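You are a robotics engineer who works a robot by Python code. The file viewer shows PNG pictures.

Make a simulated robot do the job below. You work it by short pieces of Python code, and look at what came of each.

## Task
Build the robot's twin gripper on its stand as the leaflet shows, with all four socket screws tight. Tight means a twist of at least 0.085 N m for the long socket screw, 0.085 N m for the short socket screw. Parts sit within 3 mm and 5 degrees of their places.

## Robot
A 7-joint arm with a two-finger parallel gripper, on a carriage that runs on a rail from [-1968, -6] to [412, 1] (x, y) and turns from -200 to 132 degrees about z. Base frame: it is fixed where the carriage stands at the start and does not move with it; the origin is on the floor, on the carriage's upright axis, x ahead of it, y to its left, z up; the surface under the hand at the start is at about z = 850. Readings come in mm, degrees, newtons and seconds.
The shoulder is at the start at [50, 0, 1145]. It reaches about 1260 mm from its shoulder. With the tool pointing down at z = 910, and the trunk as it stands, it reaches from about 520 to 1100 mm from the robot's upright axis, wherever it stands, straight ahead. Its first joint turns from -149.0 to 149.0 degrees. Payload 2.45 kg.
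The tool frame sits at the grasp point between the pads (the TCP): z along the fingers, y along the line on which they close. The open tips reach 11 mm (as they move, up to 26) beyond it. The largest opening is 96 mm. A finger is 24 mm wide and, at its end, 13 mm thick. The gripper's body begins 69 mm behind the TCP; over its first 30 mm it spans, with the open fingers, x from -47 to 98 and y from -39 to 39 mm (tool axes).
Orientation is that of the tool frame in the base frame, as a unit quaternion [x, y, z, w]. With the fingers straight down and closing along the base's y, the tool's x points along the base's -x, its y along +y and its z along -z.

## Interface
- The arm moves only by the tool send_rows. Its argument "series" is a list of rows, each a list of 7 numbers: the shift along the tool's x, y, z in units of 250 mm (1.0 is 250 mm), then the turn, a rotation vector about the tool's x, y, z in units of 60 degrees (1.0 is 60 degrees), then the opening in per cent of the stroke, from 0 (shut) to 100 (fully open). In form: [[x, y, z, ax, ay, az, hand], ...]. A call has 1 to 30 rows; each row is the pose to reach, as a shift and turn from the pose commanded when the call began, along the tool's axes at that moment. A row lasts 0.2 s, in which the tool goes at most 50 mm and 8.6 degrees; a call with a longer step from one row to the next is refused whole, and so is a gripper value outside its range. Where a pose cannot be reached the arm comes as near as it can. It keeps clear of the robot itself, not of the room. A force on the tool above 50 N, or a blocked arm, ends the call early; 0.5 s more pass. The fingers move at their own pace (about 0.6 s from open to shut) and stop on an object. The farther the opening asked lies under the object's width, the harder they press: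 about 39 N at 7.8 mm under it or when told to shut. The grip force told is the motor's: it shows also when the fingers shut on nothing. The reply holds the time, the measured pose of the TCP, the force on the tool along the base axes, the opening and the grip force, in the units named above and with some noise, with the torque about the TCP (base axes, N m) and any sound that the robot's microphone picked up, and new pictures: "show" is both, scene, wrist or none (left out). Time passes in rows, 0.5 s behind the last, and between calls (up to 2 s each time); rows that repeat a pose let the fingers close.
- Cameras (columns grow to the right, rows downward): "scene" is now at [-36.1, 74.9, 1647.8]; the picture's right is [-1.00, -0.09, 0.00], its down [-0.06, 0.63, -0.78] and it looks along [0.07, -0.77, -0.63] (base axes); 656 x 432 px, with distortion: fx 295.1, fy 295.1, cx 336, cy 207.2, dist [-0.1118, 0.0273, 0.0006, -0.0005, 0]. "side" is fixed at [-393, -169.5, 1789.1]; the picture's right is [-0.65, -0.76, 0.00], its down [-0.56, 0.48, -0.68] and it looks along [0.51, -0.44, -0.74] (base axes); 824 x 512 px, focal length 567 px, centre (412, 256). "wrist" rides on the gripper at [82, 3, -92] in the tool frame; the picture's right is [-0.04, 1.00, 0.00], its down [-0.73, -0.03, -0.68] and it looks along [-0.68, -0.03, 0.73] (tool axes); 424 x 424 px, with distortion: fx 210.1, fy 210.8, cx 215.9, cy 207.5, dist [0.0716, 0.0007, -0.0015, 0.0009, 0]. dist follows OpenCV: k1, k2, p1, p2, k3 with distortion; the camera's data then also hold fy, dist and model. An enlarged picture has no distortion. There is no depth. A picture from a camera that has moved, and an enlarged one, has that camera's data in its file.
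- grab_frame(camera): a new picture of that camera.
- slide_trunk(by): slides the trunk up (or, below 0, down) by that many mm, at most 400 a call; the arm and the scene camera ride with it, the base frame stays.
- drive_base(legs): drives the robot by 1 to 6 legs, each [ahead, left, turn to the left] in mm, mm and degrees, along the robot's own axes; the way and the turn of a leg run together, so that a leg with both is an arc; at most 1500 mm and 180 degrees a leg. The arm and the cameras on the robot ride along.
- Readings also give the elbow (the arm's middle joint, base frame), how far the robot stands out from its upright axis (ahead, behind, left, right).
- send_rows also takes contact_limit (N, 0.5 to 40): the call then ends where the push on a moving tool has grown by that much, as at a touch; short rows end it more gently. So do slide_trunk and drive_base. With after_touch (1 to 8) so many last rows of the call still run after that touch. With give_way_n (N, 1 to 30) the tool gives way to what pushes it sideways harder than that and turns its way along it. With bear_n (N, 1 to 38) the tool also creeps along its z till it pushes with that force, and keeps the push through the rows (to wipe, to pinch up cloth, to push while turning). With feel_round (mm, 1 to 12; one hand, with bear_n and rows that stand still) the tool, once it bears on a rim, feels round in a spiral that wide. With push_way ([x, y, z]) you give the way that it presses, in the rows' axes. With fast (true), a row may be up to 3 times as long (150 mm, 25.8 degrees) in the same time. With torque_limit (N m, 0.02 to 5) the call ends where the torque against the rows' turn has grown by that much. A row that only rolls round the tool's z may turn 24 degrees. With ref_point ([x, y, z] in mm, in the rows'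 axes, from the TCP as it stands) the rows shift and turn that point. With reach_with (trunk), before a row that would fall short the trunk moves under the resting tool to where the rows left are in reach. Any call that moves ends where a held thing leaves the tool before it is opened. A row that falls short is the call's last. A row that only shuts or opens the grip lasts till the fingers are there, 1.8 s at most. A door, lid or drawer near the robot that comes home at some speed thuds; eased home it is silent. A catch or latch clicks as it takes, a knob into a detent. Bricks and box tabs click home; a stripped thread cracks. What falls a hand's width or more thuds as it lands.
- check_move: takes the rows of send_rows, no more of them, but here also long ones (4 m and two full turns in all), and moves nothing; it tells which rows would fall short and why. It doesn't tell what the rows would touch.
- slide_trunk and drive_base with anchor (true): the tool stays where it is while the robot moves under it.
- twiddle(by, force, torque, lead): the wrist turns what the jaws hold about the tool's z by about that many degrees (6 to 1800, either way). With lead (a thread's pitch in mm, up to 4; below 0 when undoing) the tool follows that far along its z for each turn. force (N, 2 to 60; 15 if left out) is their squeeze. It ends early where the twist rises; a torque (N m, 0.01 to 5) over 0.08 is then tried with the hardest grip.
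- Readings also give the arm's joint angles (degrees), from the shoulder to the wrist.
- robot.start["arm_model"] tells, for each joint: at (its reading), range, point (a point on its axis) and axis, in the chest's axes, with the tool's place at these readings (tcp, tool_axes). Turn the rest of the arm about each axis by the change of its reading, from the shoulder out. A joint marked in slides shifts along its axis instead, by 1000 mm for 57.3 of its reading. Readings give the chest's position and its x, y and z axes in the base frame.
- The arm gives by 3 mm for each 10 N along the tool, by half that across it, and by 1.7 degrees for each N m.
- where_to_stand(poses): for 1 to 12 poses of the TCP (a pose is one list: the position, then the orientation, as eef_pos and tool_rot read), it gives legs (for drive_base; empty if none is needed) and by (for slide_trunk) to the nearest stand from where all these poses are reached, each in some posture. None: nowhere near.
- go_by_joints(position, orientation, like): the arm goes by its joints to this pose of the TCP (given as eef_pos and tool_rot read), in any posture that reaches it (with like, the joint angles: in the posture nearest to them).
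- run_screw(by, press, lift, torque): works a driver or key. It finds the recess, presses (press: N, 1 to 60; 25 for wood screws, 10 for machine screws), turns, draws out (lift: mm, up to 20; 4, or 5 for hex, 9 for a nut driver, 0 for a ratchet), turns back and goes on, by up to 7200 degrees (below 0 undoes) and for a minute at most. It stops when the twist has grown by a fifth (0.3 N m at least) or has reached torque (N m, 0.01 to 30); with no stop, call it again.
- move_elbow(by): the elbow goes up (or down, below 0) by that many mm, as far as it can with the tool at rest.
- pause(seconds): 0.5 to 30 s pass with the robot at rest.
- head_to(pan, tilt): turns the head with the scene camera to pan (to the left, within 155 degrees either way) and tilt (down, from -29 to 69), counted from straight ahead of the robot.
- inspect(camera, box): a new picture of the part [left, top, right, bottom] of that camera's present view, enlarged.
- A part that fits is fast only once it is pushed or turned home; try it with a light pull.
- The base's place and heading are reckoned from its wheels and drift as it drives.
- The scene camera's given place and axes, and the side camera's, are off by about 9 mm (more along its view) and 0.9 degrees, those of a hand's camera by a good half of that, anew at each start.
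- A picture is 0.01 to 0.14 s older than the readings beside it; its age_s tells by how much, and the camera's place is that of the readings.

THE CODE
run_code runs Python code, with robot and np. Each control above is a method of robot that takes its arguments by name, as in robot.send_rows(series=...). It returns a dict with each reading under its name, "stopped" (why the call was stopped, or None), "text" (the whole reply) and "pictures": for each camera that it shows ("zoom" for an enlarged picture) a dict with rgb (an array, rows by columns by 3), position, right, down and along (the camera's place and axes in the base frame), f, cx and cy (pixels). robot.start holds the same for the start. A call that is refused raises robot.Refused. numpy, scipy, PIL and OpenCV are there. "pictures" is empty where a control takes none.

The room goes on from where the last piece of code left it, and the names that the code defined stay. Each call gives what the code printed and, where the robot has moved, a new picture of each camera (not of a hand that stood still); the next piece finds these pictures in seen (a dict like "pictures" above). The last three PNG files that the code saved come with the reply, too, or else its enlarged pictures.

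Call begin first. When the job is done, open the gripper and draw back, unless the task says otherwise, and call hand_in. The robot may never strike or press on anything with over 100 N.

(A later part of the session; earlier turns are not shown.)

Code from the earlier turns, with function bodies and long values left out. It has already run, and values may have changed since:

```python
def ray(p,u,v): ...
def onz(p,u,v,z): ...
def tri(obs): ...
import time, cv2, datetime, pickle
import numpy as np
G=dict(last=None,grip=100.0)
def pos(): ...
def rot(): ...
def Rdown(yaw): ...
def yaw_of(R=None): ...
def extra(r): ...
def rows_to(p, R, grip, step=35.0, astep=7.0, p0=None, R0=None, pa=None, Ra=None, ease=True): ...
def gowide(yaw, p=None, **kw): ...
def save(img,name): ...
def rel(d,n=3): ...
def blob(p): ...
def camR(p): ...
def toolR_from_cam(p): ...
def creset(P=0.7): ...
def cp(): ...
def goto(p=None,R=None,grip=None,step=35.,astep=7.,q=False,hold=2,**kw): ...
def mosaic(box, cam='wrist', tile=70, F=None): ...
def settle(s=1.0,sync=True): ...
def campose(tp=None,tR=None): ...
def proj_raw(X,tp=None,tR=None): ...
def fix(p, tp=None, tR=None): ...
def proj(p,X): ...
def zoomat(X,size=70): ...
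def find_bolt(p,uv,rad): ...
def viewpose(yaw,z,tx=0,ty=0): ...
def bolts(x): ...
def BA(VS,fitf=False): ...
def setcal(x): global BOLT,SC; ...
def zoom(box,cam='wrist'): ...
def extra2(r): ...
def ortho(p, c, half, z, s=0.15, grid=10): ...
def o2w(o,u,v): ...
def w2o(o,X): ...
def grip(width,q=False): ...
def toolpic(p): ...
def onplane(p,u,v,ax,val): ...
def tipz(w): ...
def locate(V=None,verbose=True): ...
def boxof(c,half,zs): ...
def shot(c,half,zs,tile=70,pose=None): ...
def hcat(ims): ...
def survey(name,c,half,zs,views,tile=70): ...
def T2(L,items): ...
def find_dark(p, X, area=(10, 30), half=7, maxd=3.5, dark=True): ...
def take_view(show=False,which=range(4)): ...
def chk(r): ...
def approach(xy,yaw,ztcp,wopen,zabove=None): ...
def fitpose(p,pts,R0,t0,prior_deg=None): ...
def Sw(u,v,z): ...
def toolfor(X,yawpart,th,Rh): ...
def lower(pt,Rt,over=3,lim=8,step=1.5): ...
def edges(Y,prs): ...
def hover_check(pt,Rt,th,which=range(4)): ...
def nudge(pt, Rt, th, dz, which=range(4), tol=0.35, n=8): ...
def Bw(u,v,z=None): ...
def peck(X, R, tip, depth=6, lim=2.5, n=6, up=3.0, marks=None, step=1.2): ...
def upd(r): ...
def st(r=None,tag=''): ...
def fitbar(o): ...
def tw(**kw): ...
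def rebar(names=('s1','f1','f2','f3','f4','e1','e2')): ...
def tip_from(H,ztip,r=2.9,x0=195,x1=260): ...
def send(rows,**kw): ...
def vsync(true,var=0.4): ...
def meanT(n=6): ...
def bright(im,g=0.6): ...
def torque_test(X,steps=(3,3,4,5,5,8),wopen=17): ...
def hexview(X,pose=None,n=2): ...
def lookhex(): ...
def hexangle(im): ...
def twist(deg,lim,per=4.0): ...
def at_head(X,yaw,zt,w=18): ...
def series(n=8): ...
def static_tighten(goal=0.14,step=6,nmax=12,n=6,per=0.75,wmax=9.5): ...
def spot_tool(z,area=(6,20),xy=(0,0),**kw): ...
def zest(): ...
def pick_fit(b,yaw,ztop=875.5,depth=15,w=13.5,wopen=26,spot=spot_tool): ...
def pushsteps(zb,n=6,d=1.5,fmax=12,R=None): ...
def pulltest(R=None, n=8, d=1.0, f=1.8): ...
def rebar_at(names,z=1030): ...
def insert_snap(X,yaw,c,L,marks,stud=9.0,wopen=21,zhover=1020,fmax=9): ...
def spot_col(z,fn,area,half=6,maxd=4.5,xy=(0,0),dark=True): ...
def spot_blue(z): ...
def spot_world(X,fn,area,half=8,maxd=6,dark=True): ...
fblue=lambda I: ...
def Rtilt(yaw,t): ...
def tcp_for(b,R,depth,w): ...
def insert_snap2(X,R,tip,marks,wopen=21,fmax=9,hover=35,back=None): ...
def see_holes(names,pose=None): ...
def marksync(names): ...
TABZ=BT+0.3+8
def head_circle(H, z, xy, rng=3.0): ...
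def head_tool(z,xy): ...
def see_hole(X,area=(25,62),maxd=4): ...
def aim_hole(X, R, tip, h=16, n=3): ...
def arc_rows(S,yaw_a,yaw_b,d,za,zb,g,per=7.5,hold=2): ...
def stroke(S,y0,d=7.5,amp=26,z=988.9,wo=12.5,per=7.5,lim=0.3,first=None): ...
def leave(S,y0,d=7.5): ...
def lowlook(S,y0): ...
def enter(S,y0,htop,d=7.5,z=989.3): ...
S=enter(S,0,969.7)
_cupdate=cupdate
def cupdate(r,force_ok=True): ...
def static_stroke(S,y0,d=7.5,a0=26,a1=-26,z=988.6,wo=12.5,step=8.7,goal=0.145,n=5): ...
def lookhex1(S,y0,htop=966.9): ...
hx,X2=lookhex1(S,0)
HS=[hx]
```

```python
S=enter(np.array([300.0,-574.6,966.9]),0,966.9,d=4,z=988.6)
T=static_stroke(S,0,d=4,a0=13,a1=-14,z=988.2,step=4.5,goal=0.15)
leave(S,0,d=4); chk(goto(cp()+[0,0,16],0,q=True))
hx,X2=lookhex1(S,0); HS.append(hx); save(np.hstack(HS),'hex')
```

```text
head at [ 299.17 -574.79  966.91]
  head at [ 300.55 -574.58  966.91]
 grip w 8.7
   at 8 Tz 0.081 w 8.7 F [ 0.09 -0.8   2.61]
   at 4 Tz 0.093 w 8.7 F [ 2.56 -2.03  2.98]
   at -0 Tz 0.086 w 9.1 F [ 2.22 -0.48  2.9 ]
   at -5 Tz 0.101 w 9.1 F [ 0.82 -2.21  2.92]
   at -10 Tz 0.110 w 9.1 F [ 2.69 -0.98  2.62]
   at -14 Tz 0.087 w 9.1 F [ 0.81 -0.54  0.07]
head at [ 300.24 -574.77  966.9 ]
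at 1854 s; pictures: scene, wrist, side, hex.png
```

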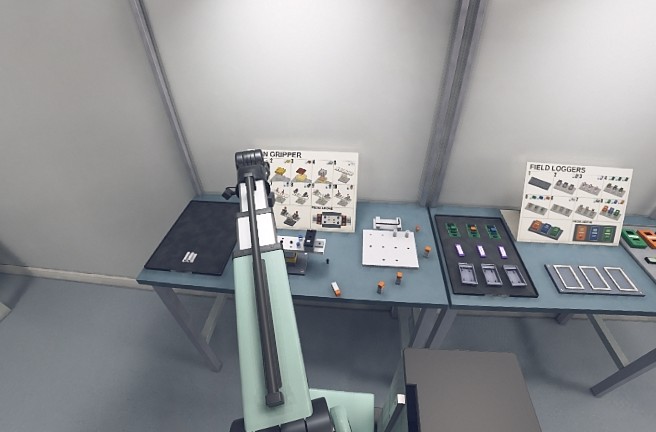

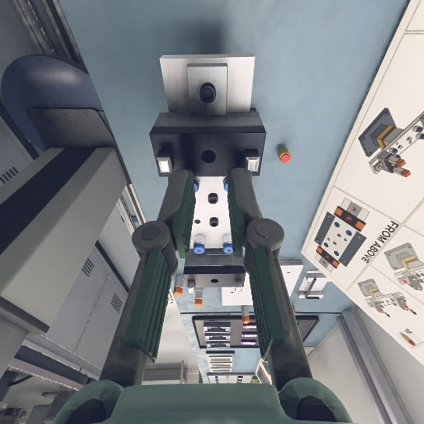

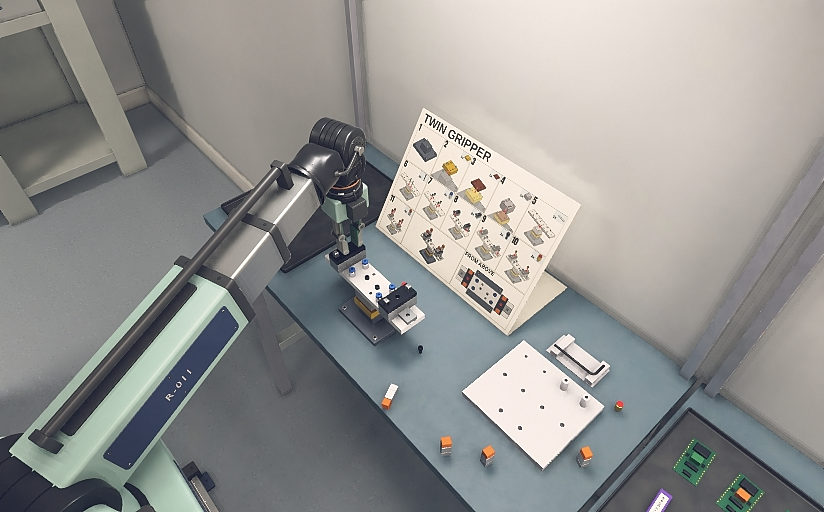

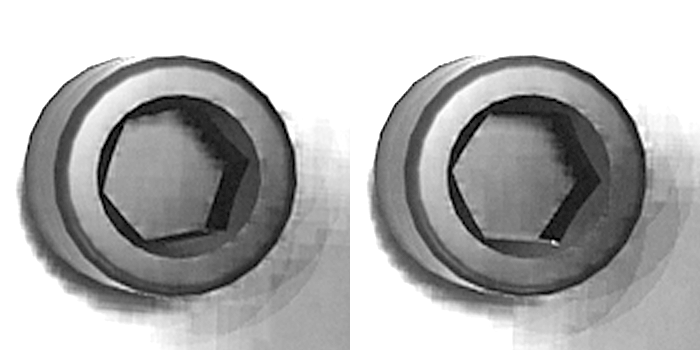

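```python
import inspect as _i
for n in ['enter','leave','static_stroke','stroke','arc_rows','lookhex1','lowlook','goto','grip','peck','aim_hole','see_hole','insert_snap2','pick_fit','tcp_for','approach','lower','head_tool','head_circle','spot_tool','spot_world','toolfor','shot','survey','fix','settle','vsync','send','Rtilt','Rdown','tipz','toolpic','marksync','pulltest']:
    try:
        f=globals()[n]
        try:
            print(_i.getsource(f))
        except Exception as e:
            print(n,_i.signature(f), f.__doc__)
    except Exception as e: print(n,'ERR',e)
print(cp(), pos())
```

```text
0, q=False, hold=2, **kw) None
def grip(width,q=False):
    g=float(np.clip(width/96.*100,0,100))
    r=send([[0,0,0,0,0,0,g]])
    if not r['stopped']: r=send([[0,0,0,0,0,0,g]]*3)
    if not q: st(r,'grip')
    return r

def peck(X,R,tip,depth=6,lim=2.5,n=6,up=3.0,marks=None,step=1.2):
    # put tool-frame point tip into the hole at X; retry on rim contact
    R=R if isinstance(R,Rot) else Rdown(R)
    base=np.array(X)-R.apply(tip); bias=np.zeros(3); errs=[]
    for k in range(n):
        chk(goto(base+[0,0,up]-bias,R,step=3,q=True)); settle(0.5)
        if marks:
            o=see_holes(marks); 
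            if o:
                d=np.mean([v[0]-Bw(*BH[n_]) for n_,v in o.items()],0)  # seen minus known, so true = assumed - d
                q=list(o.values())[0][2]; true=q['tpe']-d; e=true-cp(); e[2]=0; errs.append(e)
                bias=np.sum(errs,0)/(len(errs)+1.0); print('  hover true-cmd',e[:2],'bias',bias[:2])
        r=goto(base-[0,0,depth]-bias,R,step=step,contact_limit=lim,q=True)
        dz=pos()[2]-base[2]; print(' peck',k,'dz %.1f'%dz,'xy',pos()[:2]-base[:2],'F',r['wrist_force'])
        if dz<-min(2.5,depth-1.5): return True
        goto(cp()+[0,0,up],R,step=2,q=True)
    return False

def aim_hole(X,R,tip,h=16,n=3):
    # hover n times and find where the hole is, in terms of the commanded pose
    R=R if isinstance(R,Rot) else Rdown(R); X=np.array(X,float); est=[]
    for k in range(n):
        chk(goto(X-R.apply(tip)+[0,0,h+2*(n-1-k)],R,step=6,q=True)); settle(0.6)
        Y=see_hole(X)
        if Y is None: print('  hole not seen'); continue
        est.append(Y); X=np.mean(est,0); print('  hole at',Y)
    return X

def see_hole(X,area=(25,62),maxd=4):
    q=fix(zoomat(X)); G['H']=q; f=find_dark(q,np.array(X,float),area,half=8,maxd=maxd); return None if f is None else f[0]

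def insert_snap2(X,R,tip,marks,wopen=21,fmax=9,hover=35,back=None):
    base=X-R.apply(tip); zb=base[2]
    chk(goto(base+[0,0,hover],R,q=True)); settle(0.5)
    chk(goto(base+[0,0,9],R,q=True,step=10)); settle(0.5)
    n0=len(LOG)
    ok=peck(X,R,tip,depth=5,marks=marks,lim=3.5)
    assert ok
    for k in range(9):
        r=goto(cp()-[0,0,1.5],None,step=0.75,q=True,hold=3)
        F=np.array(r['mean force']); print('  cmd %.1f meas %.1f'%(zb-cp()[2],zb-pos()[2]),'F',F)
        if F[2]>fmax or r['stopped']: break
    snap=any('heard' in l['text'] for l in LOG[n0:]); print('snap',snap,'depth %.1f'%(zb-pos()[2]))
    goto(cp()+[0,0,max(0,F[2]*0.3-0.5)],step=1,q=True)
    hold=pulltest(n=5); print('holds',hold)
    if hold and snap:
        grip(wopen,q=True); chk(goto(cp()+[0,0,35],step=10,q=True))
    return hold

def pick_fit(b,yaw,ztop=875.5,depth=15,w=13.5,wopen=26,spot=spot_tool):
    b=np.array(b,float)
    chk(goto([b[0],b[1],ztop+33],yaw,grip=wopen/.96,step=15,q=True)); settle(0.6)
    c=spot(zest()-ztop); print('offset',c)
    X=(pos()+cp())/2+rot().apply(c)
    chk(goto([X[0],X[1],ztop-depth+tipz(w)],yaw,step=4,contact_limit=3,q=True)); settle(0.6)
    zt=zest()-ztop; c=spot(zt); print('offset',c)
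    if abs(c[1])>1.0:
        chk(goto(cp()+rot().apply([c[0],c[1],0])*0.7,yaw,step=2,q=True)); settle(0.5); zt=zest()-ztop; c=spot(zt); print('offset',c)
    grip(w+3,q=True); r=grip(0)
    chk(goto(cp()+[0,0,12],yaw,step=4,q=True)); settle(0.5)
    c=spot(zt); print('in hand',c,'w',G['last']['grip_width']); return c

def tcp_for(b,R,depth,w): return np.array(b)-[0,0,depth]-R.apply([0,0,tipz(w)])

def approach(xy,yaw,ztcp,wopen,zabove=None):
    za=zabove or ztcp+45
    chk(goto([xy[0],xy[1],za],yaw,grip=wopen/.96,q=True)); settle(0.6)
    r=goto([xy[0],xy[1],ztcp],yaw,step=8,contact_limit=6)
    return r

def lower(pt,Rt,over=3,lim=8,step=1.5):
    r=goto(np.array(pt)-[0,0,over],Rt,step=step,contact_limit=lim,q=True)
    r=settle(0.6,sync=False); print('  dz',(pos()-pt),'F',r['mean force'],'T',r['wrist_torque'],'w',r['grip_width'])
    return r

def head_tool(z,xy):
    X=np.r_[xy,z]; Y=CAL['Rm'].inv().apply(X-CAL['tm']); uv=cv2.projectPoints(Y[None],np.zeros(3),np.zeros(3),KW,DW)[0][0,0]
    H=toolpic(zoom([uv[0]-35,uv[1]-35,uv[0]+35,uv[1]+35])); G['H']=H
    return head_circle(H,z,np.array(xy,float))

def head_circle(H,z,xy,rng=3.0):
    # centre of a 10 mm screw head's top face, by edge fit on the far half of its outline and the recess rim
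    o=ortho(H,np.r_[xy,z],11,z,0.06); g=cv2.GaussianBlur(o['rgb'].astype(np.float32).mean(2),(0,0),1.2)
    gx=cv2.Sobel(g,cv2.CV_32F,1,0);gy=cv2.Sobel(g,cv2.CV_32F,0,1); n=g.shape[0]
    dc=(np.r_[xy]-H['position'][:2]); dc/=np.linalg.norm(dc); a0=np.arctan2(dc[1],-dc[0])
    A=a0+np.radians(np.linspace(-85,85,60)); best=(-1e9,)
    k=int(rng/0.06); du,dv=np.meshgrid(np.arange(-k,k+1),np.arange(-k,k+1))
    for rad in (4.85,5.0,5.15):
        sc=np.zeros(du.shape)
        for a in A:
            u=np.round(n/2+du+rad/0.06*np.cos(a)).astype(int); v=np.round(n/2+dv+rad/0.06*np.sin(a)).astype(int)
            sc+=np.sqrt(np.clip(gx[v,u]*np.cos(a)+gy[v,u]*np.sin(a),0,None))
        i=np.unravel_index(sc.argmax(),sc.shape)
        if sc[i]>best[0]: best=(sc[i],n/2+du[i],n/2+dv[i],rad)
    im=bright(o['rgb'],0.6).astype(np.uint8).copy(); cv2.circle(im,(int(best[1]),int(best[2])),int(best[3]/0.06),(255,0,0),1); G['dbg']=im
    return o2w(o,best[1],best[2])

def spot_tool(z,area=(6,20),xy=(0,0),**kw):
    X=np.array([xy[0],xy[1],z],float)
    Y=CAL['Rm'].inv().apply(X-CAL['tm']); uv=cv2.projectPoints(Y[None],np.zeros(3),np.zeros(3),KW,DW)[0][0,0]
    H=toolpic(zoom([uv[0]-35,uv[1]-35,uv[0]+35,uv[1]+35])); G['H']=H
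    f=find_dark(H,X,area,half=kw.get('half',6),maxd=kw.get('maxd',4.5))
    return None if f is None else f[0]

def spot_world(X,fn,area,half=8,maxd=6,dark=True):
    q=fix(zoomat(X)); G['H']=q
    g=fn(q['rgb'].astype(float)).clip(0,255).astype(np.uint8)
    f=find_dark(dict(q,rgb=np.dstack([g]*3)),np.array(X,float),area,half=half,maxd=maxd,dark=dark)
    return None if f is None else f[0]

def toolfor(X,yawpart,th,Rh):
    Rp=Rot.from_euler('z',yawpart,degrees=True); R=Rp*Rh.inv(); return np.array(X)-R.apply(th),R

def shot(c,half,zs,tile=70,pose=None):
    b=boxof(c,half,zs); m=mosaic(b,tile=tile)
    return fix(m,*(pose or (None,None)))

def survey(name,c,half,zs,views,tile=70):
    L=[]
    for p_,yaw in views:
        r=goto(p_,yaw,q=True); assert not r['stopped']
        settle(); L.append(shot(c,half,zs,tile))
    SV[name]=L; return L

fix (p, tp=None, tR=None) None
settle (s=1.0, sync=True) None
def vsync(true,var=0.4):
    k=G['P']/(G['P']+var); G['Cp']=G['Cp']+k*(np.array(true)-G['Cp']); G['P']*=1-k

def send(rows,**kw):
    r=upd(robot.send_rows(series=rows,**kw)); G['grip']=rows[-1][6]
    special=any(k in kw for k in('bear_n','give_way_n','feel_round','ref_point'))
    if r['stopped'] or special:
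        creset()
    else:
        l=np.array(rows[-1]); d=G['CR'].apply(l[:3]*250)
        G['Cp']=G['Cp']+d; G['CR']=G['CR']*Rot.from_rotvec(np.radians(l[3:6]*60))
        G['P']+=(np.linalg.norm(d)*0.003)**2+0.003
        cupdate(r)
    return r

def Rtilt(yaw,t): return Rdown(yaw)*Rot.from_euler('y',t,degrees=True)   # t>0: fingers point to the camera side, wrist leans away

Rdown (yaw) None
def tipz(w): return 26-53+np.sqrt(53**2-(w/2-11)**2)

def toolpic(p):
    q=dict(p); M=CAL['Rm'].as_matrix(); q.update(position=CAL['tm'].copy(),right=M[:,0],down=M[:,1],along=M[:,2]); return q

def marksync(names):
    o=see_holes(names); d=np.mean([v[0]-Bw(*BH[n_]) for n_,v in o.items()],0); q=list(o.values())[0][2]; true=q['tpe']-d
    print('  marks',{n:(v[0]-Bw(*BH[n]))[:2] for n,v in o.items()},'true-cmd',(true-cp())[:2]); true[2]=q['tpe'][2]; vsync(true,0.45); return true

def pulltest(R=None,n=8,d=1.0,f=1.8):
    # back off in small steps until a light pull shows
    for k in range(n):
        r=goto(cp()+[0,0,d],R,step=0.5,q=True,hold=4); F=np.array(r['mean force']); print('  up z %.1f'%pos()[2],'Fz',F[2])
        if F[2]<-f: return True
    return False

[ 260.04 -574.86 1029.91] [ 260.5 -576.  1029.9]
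at 1854 s; pictures: none, as the robot has not moved
```

```python
S=enter([300,-574.6,966.9],0,966.9,d=4,z=988.6); print(S)
b=static_stroke(S,0,d=4,a0=4,a1=-18,z=988.2,step=4.5,goal=0.15); print(b)
leave(S,0,d=4); goto(cp()+[0,0,16],0,q=True); im,X2=lookhex1(S,0); save(im,'hex')
```

```text
head at [ 300.53 -574.78  966.89]
  head at [ 300.81 -574.34  966.89]
[ 300.67 -574.56  966.89]
 grip w 9.4
   at -0 Tz -0.027 w 8.7 F [-2.47  0.26 -2.98]
   at -5 Tz 0.083 w 8.7 F [ 2.6  -0.57  0.01]
   at -9 Tz 0.086 w 8.7 F [-0.12 -0.59  0.09]
   at -14 Tz 0.106 w 9.3 F [ 0.61 -1.72  0.34]
   at -18 Tz 0.102 w 9.3 F [-0.17 -0.9   0.05]
0.10587353199069327
head at [ 300.93 -574.58  966.9 ]
at 1894 s; pictures: scene, wrist, side, hex.png
```

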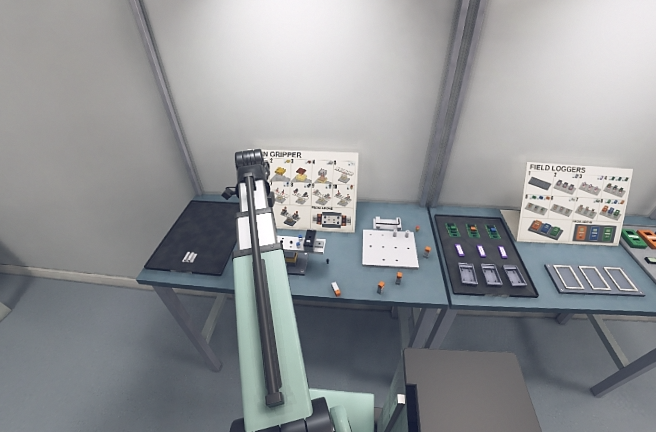

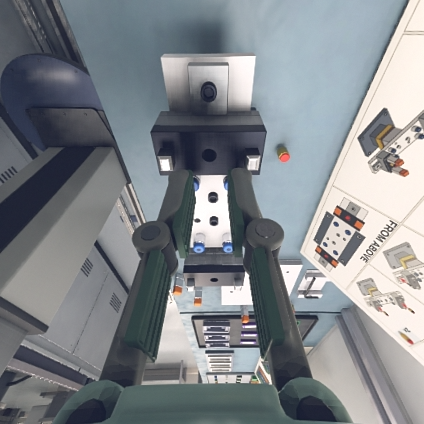

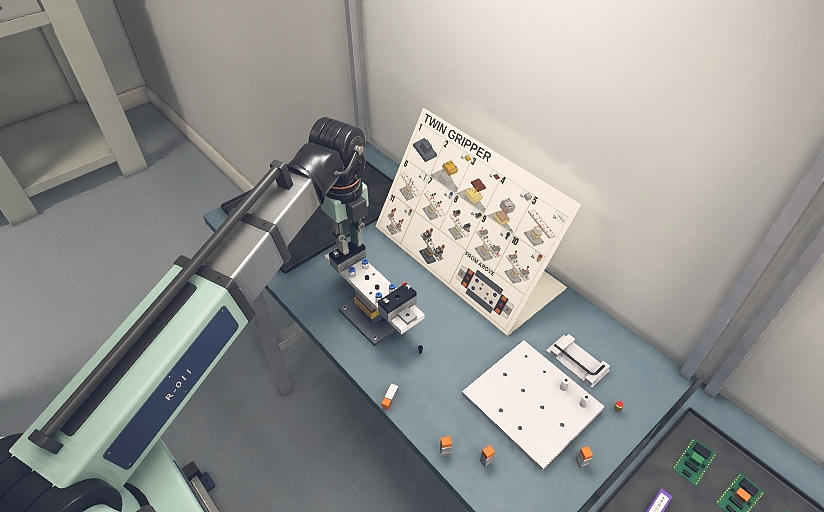

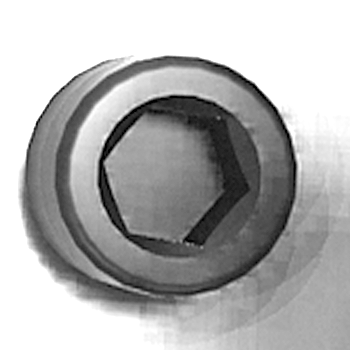

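```python
S=enter([300.7,-574.6,966.9],0,966.9,d=6,z=988.4); print(S)
b=static_stroke(S,0,d=6,a0=-8,a1=-26,z=987.6,step=3.7,goal=0.16); print(b)
leave(S,0,d=6); goto(cp()+[0,0,16],0,q=True); im,X2=lookhex1(S,0); save(im,'hex')
```

```text
head at [ 300.28 -574.51  966.9 ]
  head at [ 299.38 -574.55  966.9 ]
[ 299.83 -574.53  966.9 ]
 grip w 8.8
   at -12 Tz 0.090 w 8.8 F [-0.42 -1.    2.55]
   at -15 Tz 0.089 w 8.8 F [-0.16 -0.88  0.17]
   at -19 Tz 0.117 w 8.8 F [ 0.26 -2.11  3.01]
   at -22 Tz 0.106 w 9.4 F [-2.41 -1.11  1.81]
   at -26 Tz 0.130 w 9.4 F [-1.23 -1.19  0.81]
0.13035730275201818
head at [ 299.73 -574.79  966.9 ]
at 1934 s; pictures: scene, wrist, side, hex.png
```

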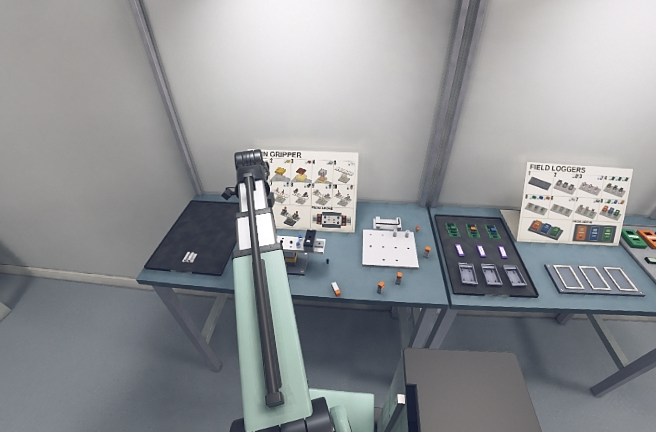

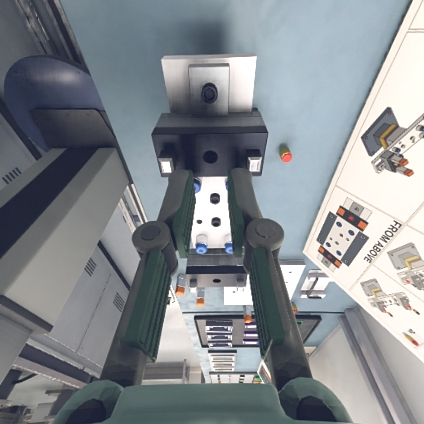

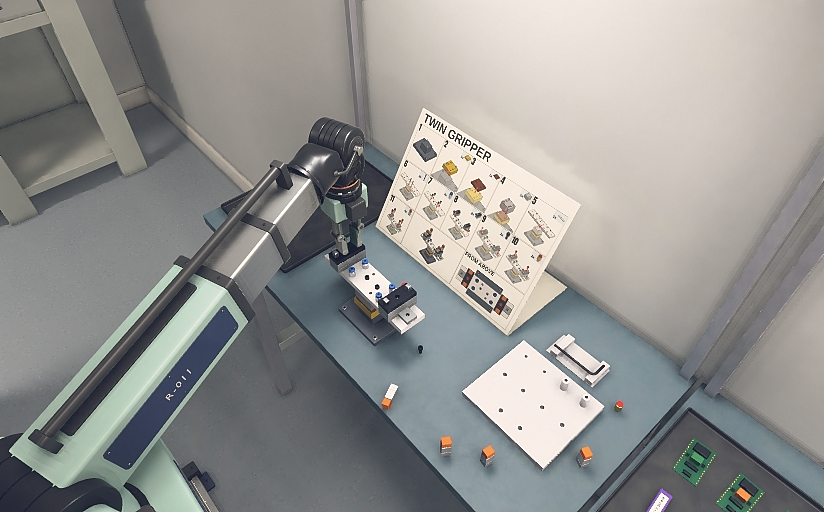

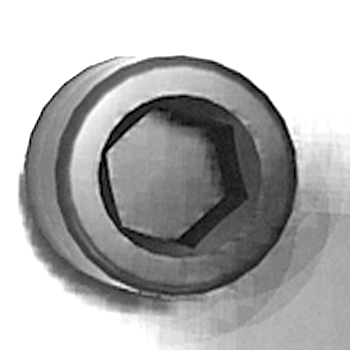

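```python
S=enter([300.2,-574.6,966.9],0,966.9,d=8,z=988.4); print(S); S[:2]=(S[:2]+[300.2,-574.6])/2
b=static_stroke(S,0,d=8,a0=-18,a1=-33,z=987.6,step=3.8,goal=0.16); print(b)
b=static_stroke(S,0,d=8,a0=33,a1=5,z=987.6,step=4,goal=0.16); print(b)
leave(S,0,d=8); goto(cp()+[0,0,16],0,q=True); im,X2=lookhex1(S,0); save(im,'hex')
```

```text
(cmd/meas differ [2.1 2.  1. ] [2.2 2.1 1.2] )
  head at [ 300.6  -574.95  966.92]
  head at [ 301.29 -575.1   966.93]
[ 300.94 -575.02  966.92]
 grip w 8.8
   at -22 Tz 0.087 w 8.8 F [-0.15 -0.64  2.65]
   at -26 Tz 0.099 w 9.1 F [-0.74 -0.06  0.31]
   at -29 Tz 0.120 w 9.1 F [-0.43 -0.91  0.16]
   at -33 Tz 0.099 w 9.6 F [-0.13 -0.99  2.58]
0.11995522701485925
 grip w 9.2
   at 29 Tz 0.133 w 9.2 F [ 0.19 -1.14  0.4 ]
   at 25 Tz 0.114 w 9.2 F [ 0.63 -1.09  2.77]
   at 21 Tz 0.124 w 9.9 F [ 2.74 -2.21  2.89]
   at 17 Tz 0.123 w 9.9 F [-0.03 -0.91  0.2 ]
   at 13 Tz 0.105 w 9.9 F [ 0.77 -0.96  2.69]
   at 9 Tz 0.129 w 9.9 F [ 2.89 -0.95  2.85]
   at 5 Tz 0.119 w 9.8 F [ 2.93 -0.87  2.66]
0.13334614557804755
head at [ 299.63 -575.07  966.9 ]
at 2003 s; pictures: scene, wrist, side, hex.png
```

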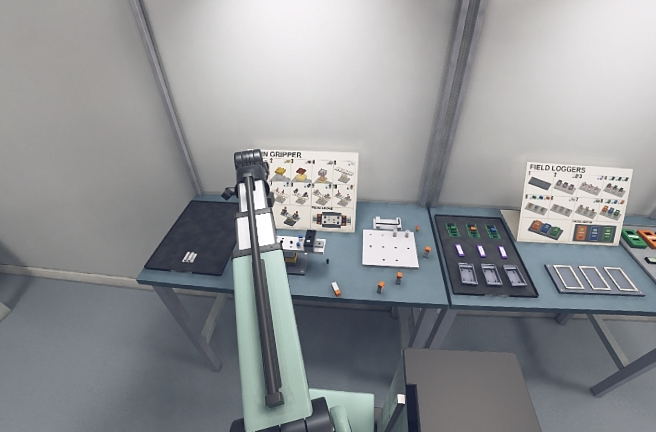

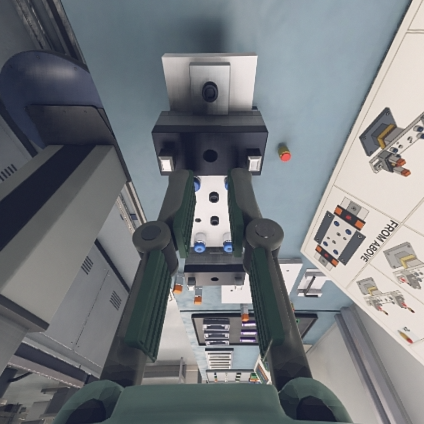

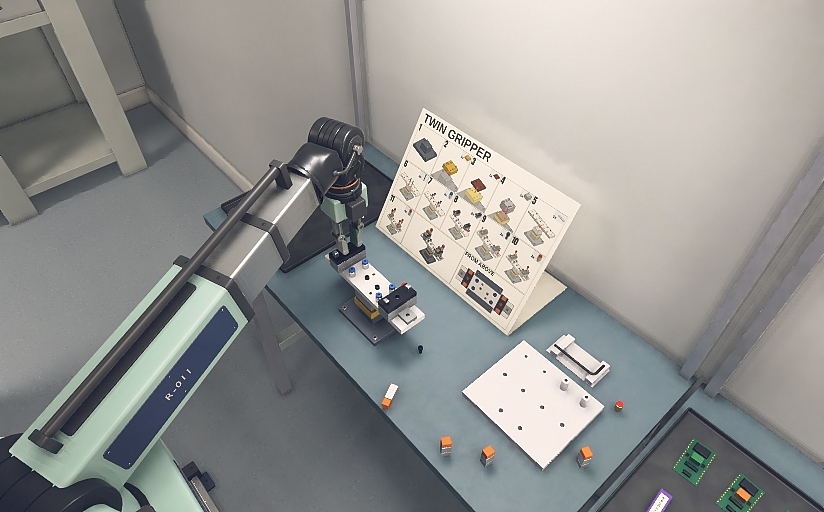

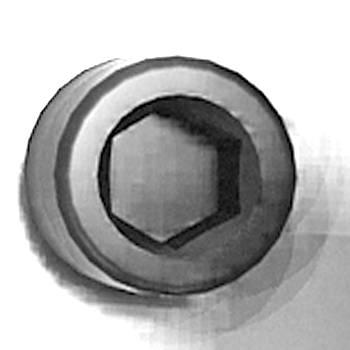

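```python
T=[upd(robot.pause(seconds=0.5))['wrist_torque'][2] for i in range(8)]; print('zero',np.mean(T),np.std(T))
chk(goto([240,-560,1050],0,q=True)); chk(goto([120,-540,1050],90,q=True)); chk(goto([20,-570,1040],180,grip=16/.96,q=True))
E=[];ims=[]
for p_,yaw in [([45,-574,1030],180),([75,-574,1020],180),([100,-560,1030],130)]:
    chk(goto(p_,yaw,q=True)); settle()
    Y=see_hole(Bw(-107,0,TABZ)); print('hole',Y, Bw(-107,0,TABZ)); ims.append(G['H']['rgb'])
chk(goto([10,-574,1030],180,q=True))
for p_,yaw in [([10,-584,930],180),([15,-584,915],180),([15,-540,925],130),([15,-620,925],220)]:
    chk(goto(p_,yaw,q=True)); settle()
    X=np.array([62,-584,867.3]); q=fix(zoomat(X)); X2=head_circle(q,867.3,X[:2],rng=4); print('head',X2); E.append(X2); ims.append(G['dbg'])
save(hcat([cv2.resize(np.asarray(i,dtype=np.uint8),(280,280)) for i in ims]),'m')
```

```text
zero -0.005 0.019364916731037084
hole [  86.15 -572.89  960.9 ] [  85.7  -573.17  960.9 ]
hole [  86.12 -572.12  960.9 ] [  85.7  -573.17  960.9 ]
hole [  86.09 -572.23  960.9 ] [  85.7  -573.17  960.9 ]
head [  63.52 -584.56  867.3 ]
head [  65.74 -584.38  867.3 ]
head [  65.32 -585.04  867.3 ]
head [  63.58 -583.9   867.3 ]
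at 2037 s; pictures: scene, wrist, side, m.png
```

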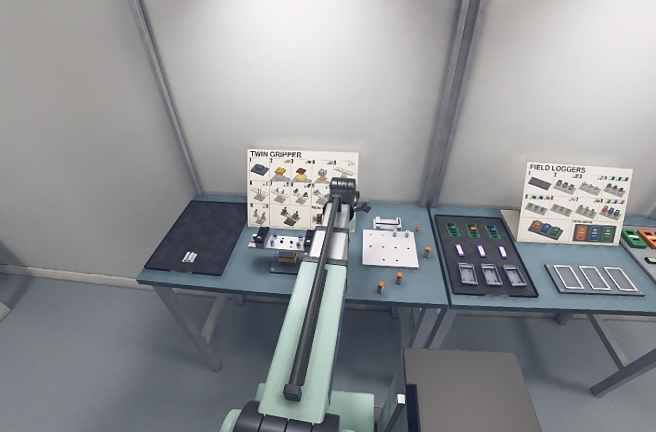

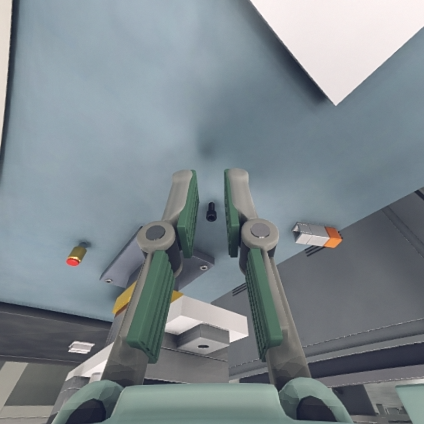

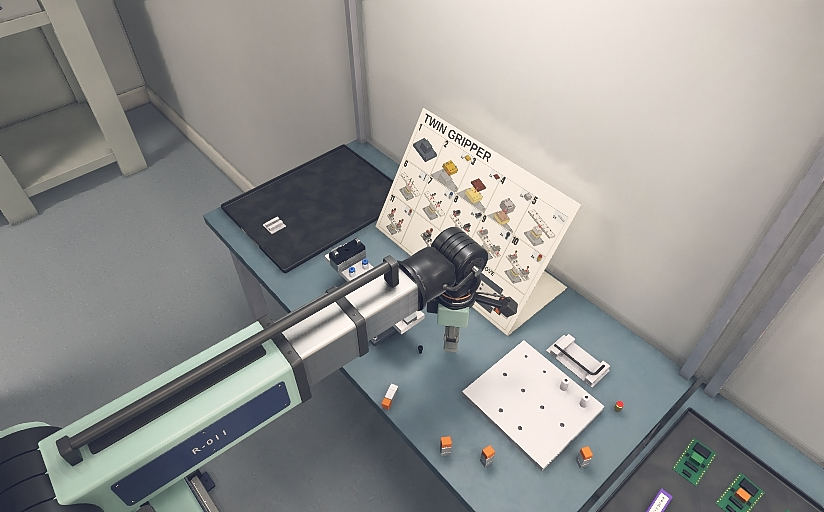

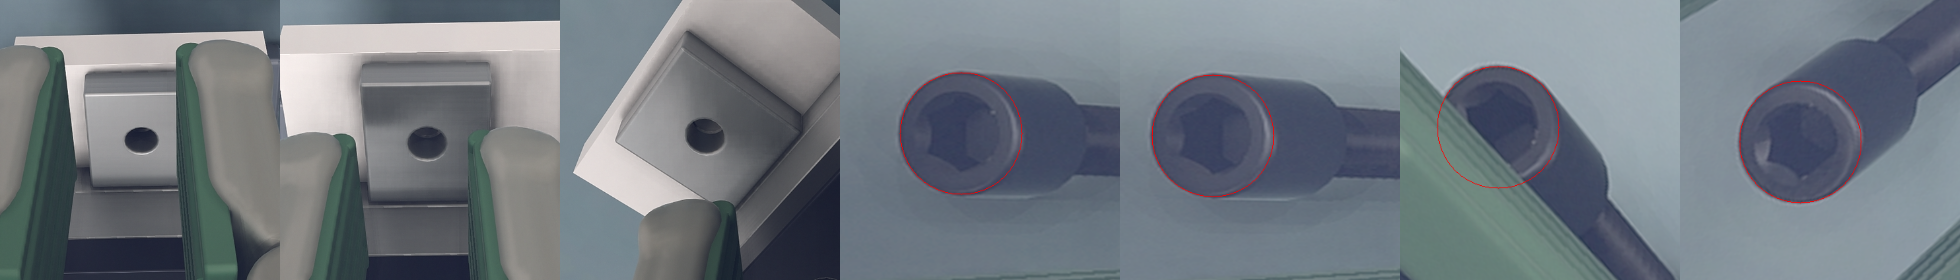

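```python
HOLE=np.array([86.1,-572.4,TABZ]); SC=np.array([64.3,-584.3,867.3])
Rt=Rtilt(180,-25); tipc=np.array([62.3,-584.3,861.3]); tcp=tipc-Rt.apply([0,0,25.7]); print(tcp,Rt.apply([0,0,1]))
chk(goto([10,-584,925],180,grip=18/.96,q=True)); chk(goto(tcp+[-25,0,18],Rt,q=True,step=15)); settle()
chk(goto(tcp+[-6,0,10],Rt,step=4,contact_limit=3)); settle()
q=fix(zoomat(SC)); print(head_circle(q,867.3,SC[:2],rng=4)); save(hcat([q['rgb'],cv2.resize(G['dbg'],q['rgb'].shape[1::-1])]),'m')
```

```text
[  51.44 -584.3   884.59] [ 0.42 -0.   -0.91]
 t 2043.9 p [  45.  -585.8  893.1] yaw 179.93 zax [0.429, -0.004, -0.903] F [-0.5, 0.4, 0.2] T [-0.02, -0.02, -0.04] w 18.0 gf 0.1
[  67.86 -585.1   867.3 ]
at 2045 s; pictures: scene, wrist, side, m.png
```

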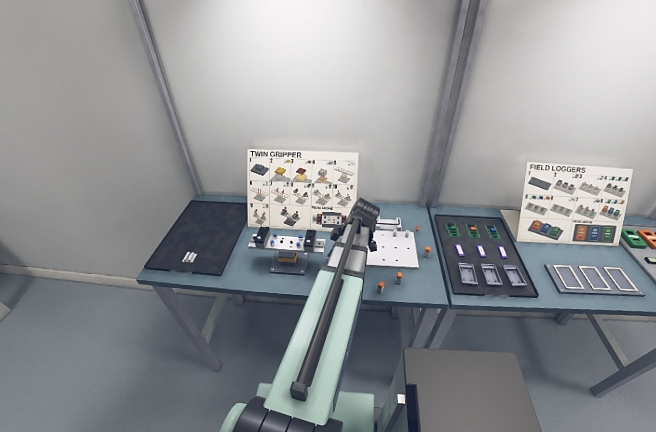

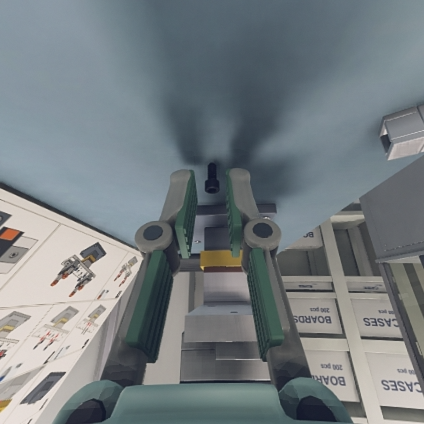

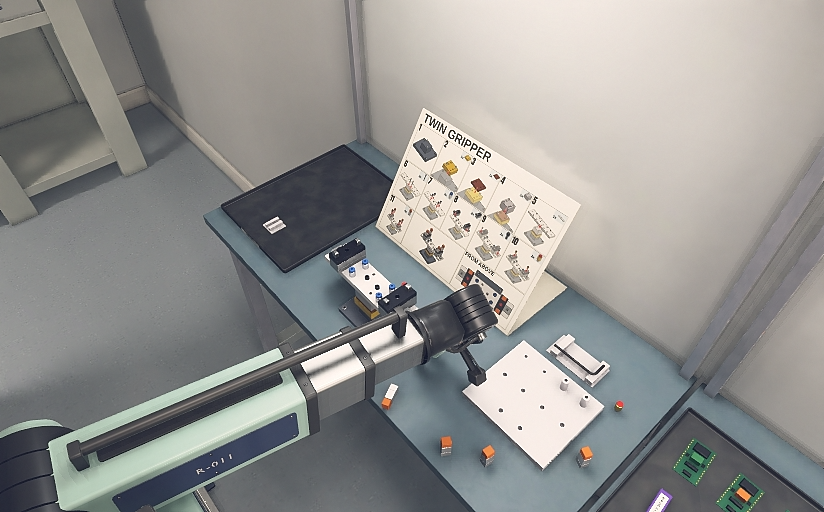

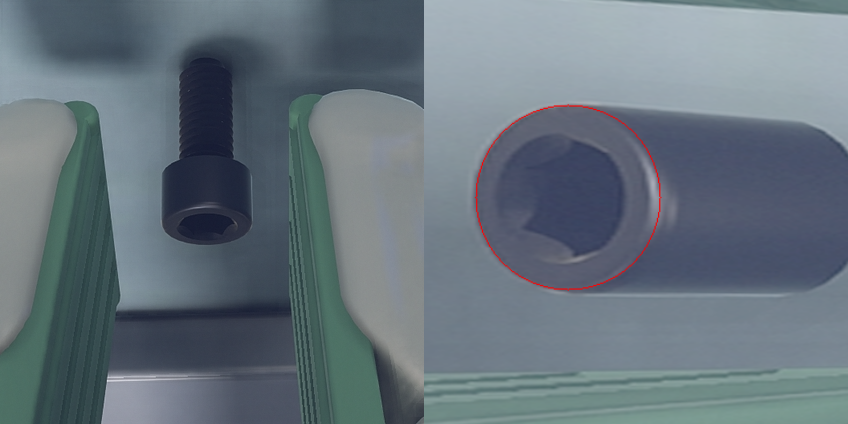

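```python
chk(goto(tcp+[0,-0.3,0],Rt,step=2,contact_limit=3)); settle()
q=fix(zoomat(SC)); print(head_circle(q,867.3,SC[:2]+[2,0],rng=4)); q0=q
grip(13,q=True); r=grip(0); r=settle(0.6); print(r['mean force'],r['grip_width'])
PK=(pos()+cp())/2; print(PK, pos(), cp())
chk(goto(cp()+[0,0,4],step=2,q=True)); chk(goto(cp()+[-25,0,12],step=6,q=True)); settle()
q=fix(zoomat(pos()+rot().apply([-3,0,25]))); save(hcat([q0['rgb'],q['rgb']]),'m')
```

```text
t 2047.1 p [  51.5 -584.7  885.3] yaw 179.64 zax [0.42, 0.007, -0.908] F [-0.3, -0.5, -0.3] T [0.01, -0.02, 0.0] w 18.0 gf 0.0
[  69.98 -584.8   867.3 ]
grip t 2051.1 p [  51.4 -584.7  885.3] yaw 179.64 zax [0.42, 0.007, -0.908] F [-0.2, -0.3, 0.8] T [-0.02, 0.02, -0.01] w 9.7 gf 39.1
[-0.21, -0.33, -0.14] 9.7
[  51.42 -584.66  884.99] [  51.4 -584.7  885.3] [  51.45 -584.61  884.69]
at 2056 s; pictures: scene, wrist, side, m.png
```

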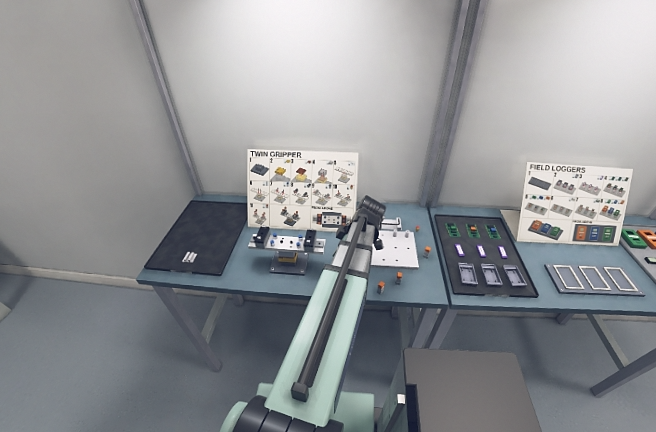

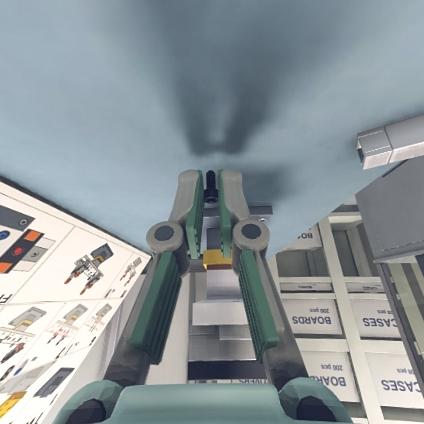

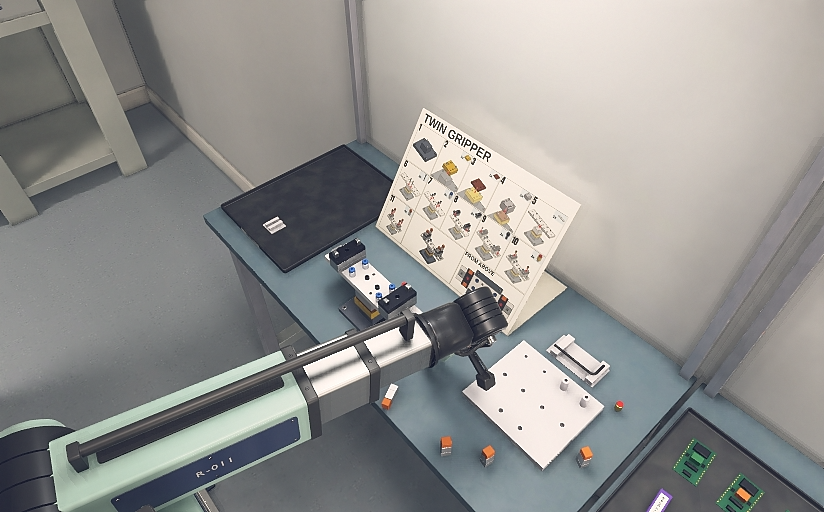

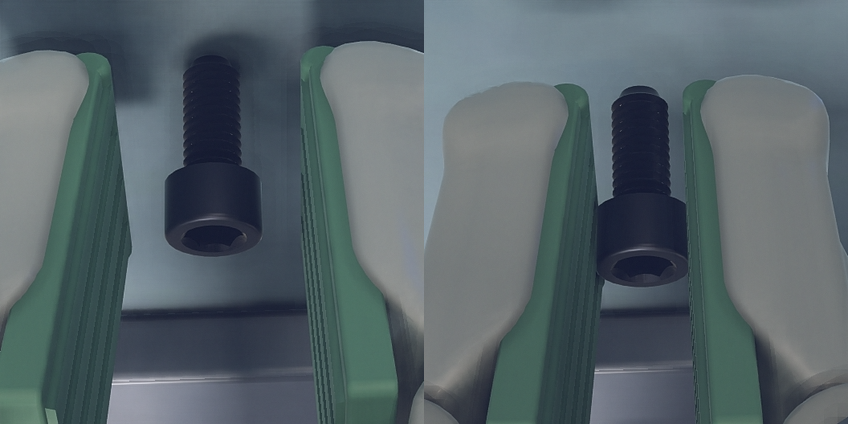

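```python
qt=toolpic(q)
def wray(u,v):
    d=ray(qt,u,v); d=d[1] if isinstance(d,tuple) else d
    return PK+Rt.apply(qt['position']), Rt.apply(d)
for nm,uv in dict(tipnear=(216,86),headc=(220,267),headfar=(220,286),hl=(175,265),hr=(265,265),under_near=(219,193)).items():
    o,d=wray(*uv); print(nm,[np.round(o+d*(x-o[0])/d[0],1) for x in (60,62,64)])
o,d=wray(216,86); print(o+d*(848.8-o[2])/d[2])
```

```text
tipnear [array([  60. , -584.6,  851.7]), array([  62. , -584.7,  850.5]), array([  64. , -584.8,  849.2])]
headc [array([  60. , -584.3,  871.8]), array([  62. , -584.4,  870.9]), array([  64. , -584.5,  870. ])]
headfar [array([  60. , -584.3,  873.8]), array([  62. , -584.4,  872.9]), array([  64. , -584.5,  872. ])]
hl [array([  60. , -588.6,  871.5]), array([  62. , -588.8,  870.6]), array([  64. , -589. ,  869.7])]
hr [array([  60. , -580. ,  871.7]), array([  62. , -580. ,  870.8]), array([  64. , -580.1,  869.9])]
under_near [array([  60. , -584.4,  863.9]), array([  62. , -584.5,  862.8]), array([  64. , -584.5,  861.8])]
[  64.65 -584.81  848.8 ]
at 2056 s; pictures: none, as the robot has not moved
```

```python
TIP=Rt.inv().apply(np.array([65.3,-584.6,848.8])-PK); print(TIP)
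base=HOLE-Rt.apply(TIP); print(base)
chk(goto([10,-580,960],Rt,q=True,step=20)); chk(goto([20,-573,base[2]+25],Rt,q=True,step=20)); chk(goto(base+[0,0,15],Rt,q=True,step=15)); settle()
chk(goto(base+[0,0,4],Rt,q=True,step=3,contact_limit=2.5)); settle()
q=fix(zoomat(HOLE+[0,0,3],size=50)); print(pos()-base,cp()-base)
im=q['rgb'].copy()
for X,c in ((HOLE,(255,0,0)),(cp()+Rt.apply(TIP),(0,255,0))):
    u,v=np.ravel(proj(q,X)); cv2.circle(im,(int(u),int(v)),3,c,-1)
save(im,'m')
```

```text
[ 2.72  0.06 38.67]
[  72.22 -572.46  997.09]
[0.18 1.86 3.31] [0. 0. 4.]
at 2065 s; pictures: scene, wrist, side, m.png
```

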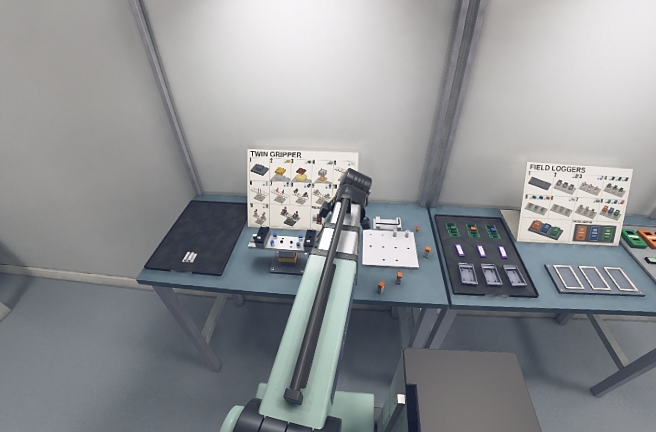

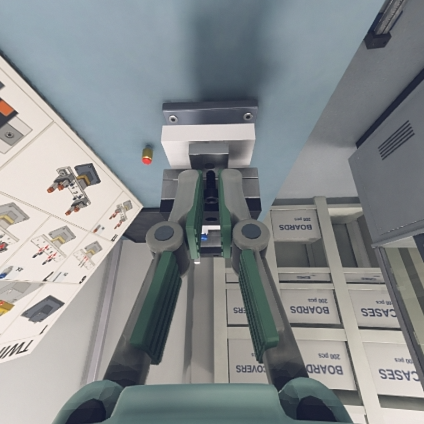

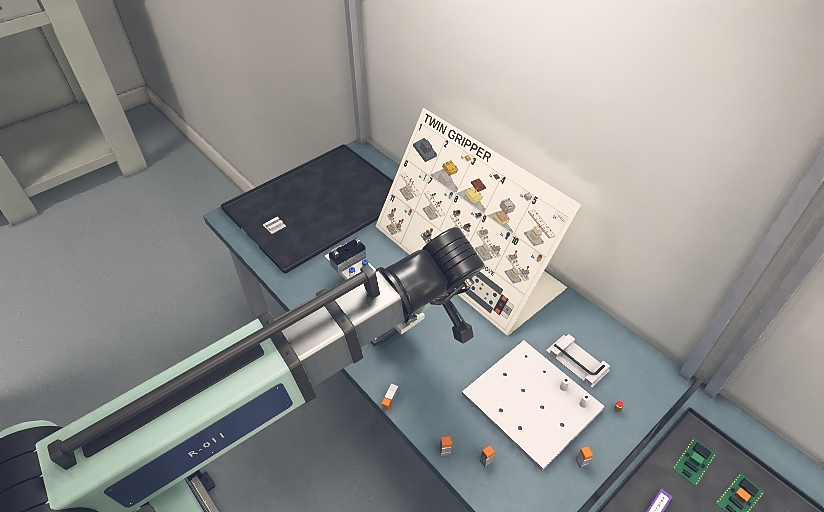

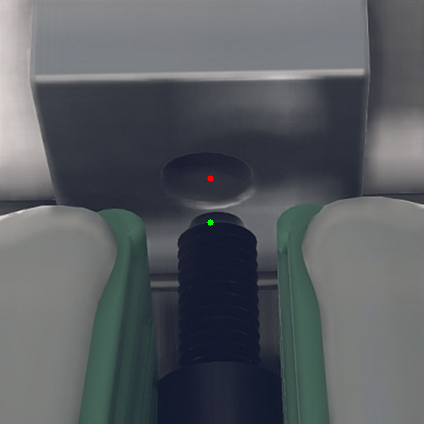

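```python
b2=base+[0,-0.4,0]
r=goto(b2-[0,0,6.5],Rt,step=1.0,contact_limit=2.5); r=settle(0.6,sync=False); print(pos()-b2, r['mean force'])
q=fix(zoomat(HOLE+[0,0,3],size=50)); save(bright(q['rgb'],0.7),'m')
```

```text
>> stopped in row 14: contact
STOP t 2068.2 p [  71.2 -570.9  991.4] yaw 179.81 zax [0.427, -0.005, -0.904] F [0.5, 1.0, -0.7] T [-0.02, -0.05, 0.0] w 9.7 gf 38.6
[-1.02  1.96 -5.69] [1.47, 0.15, 0.15]
at 2069 s; pictures: scene, wrist, side, m.png
```

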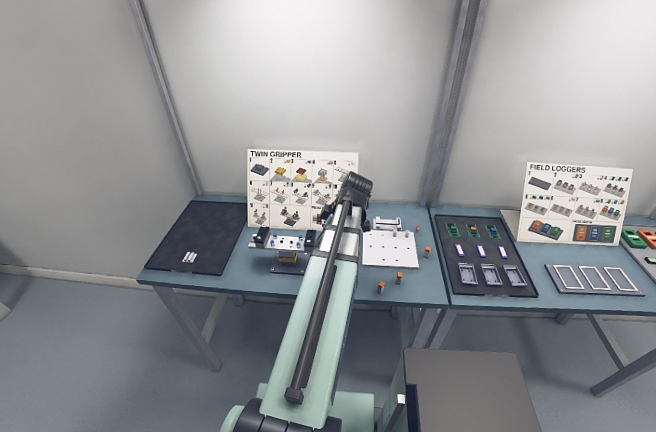

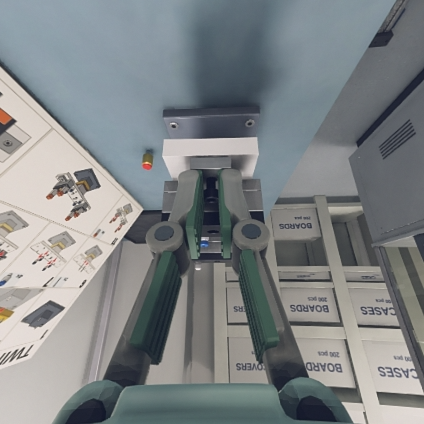

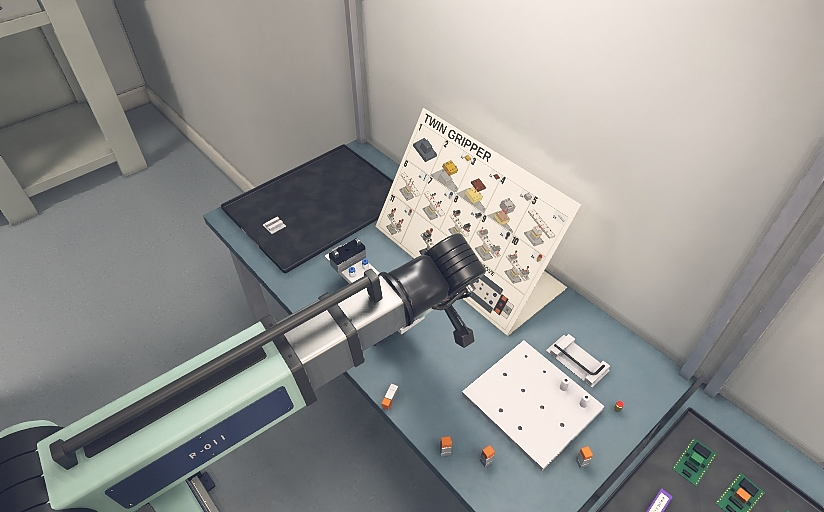

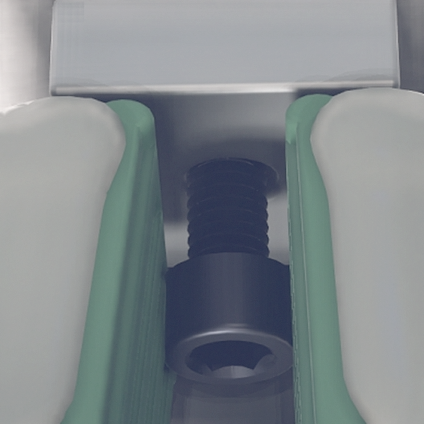

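```python
grip(17); r=settle(0.6,sync=False)
q=fix(zoomat(HOLE+[0,0,5],size=50)); 
chk(goto(cp()+[-8,0,17],Rt,step=4,q=True)); chk(goto([45,-572.4,1025],180,step=15,q=True))
q2=lowlook(HOLE,180); save(hcat([bright(q['rgb'],0.7),bright(q2['rgb'],0.7)]),'m')
```

```text
grip t 2070.0 p [  71.2 -570.9  991.4] yaw 179.81 zax [0.427, -0.005, -0.904] F [0.5, 0.5, 0.0] T [0.02, -0.01, 0.0] w 16.8 gf 0.2
at 2079 s; pictures: scene, wrist, side, m.png
```

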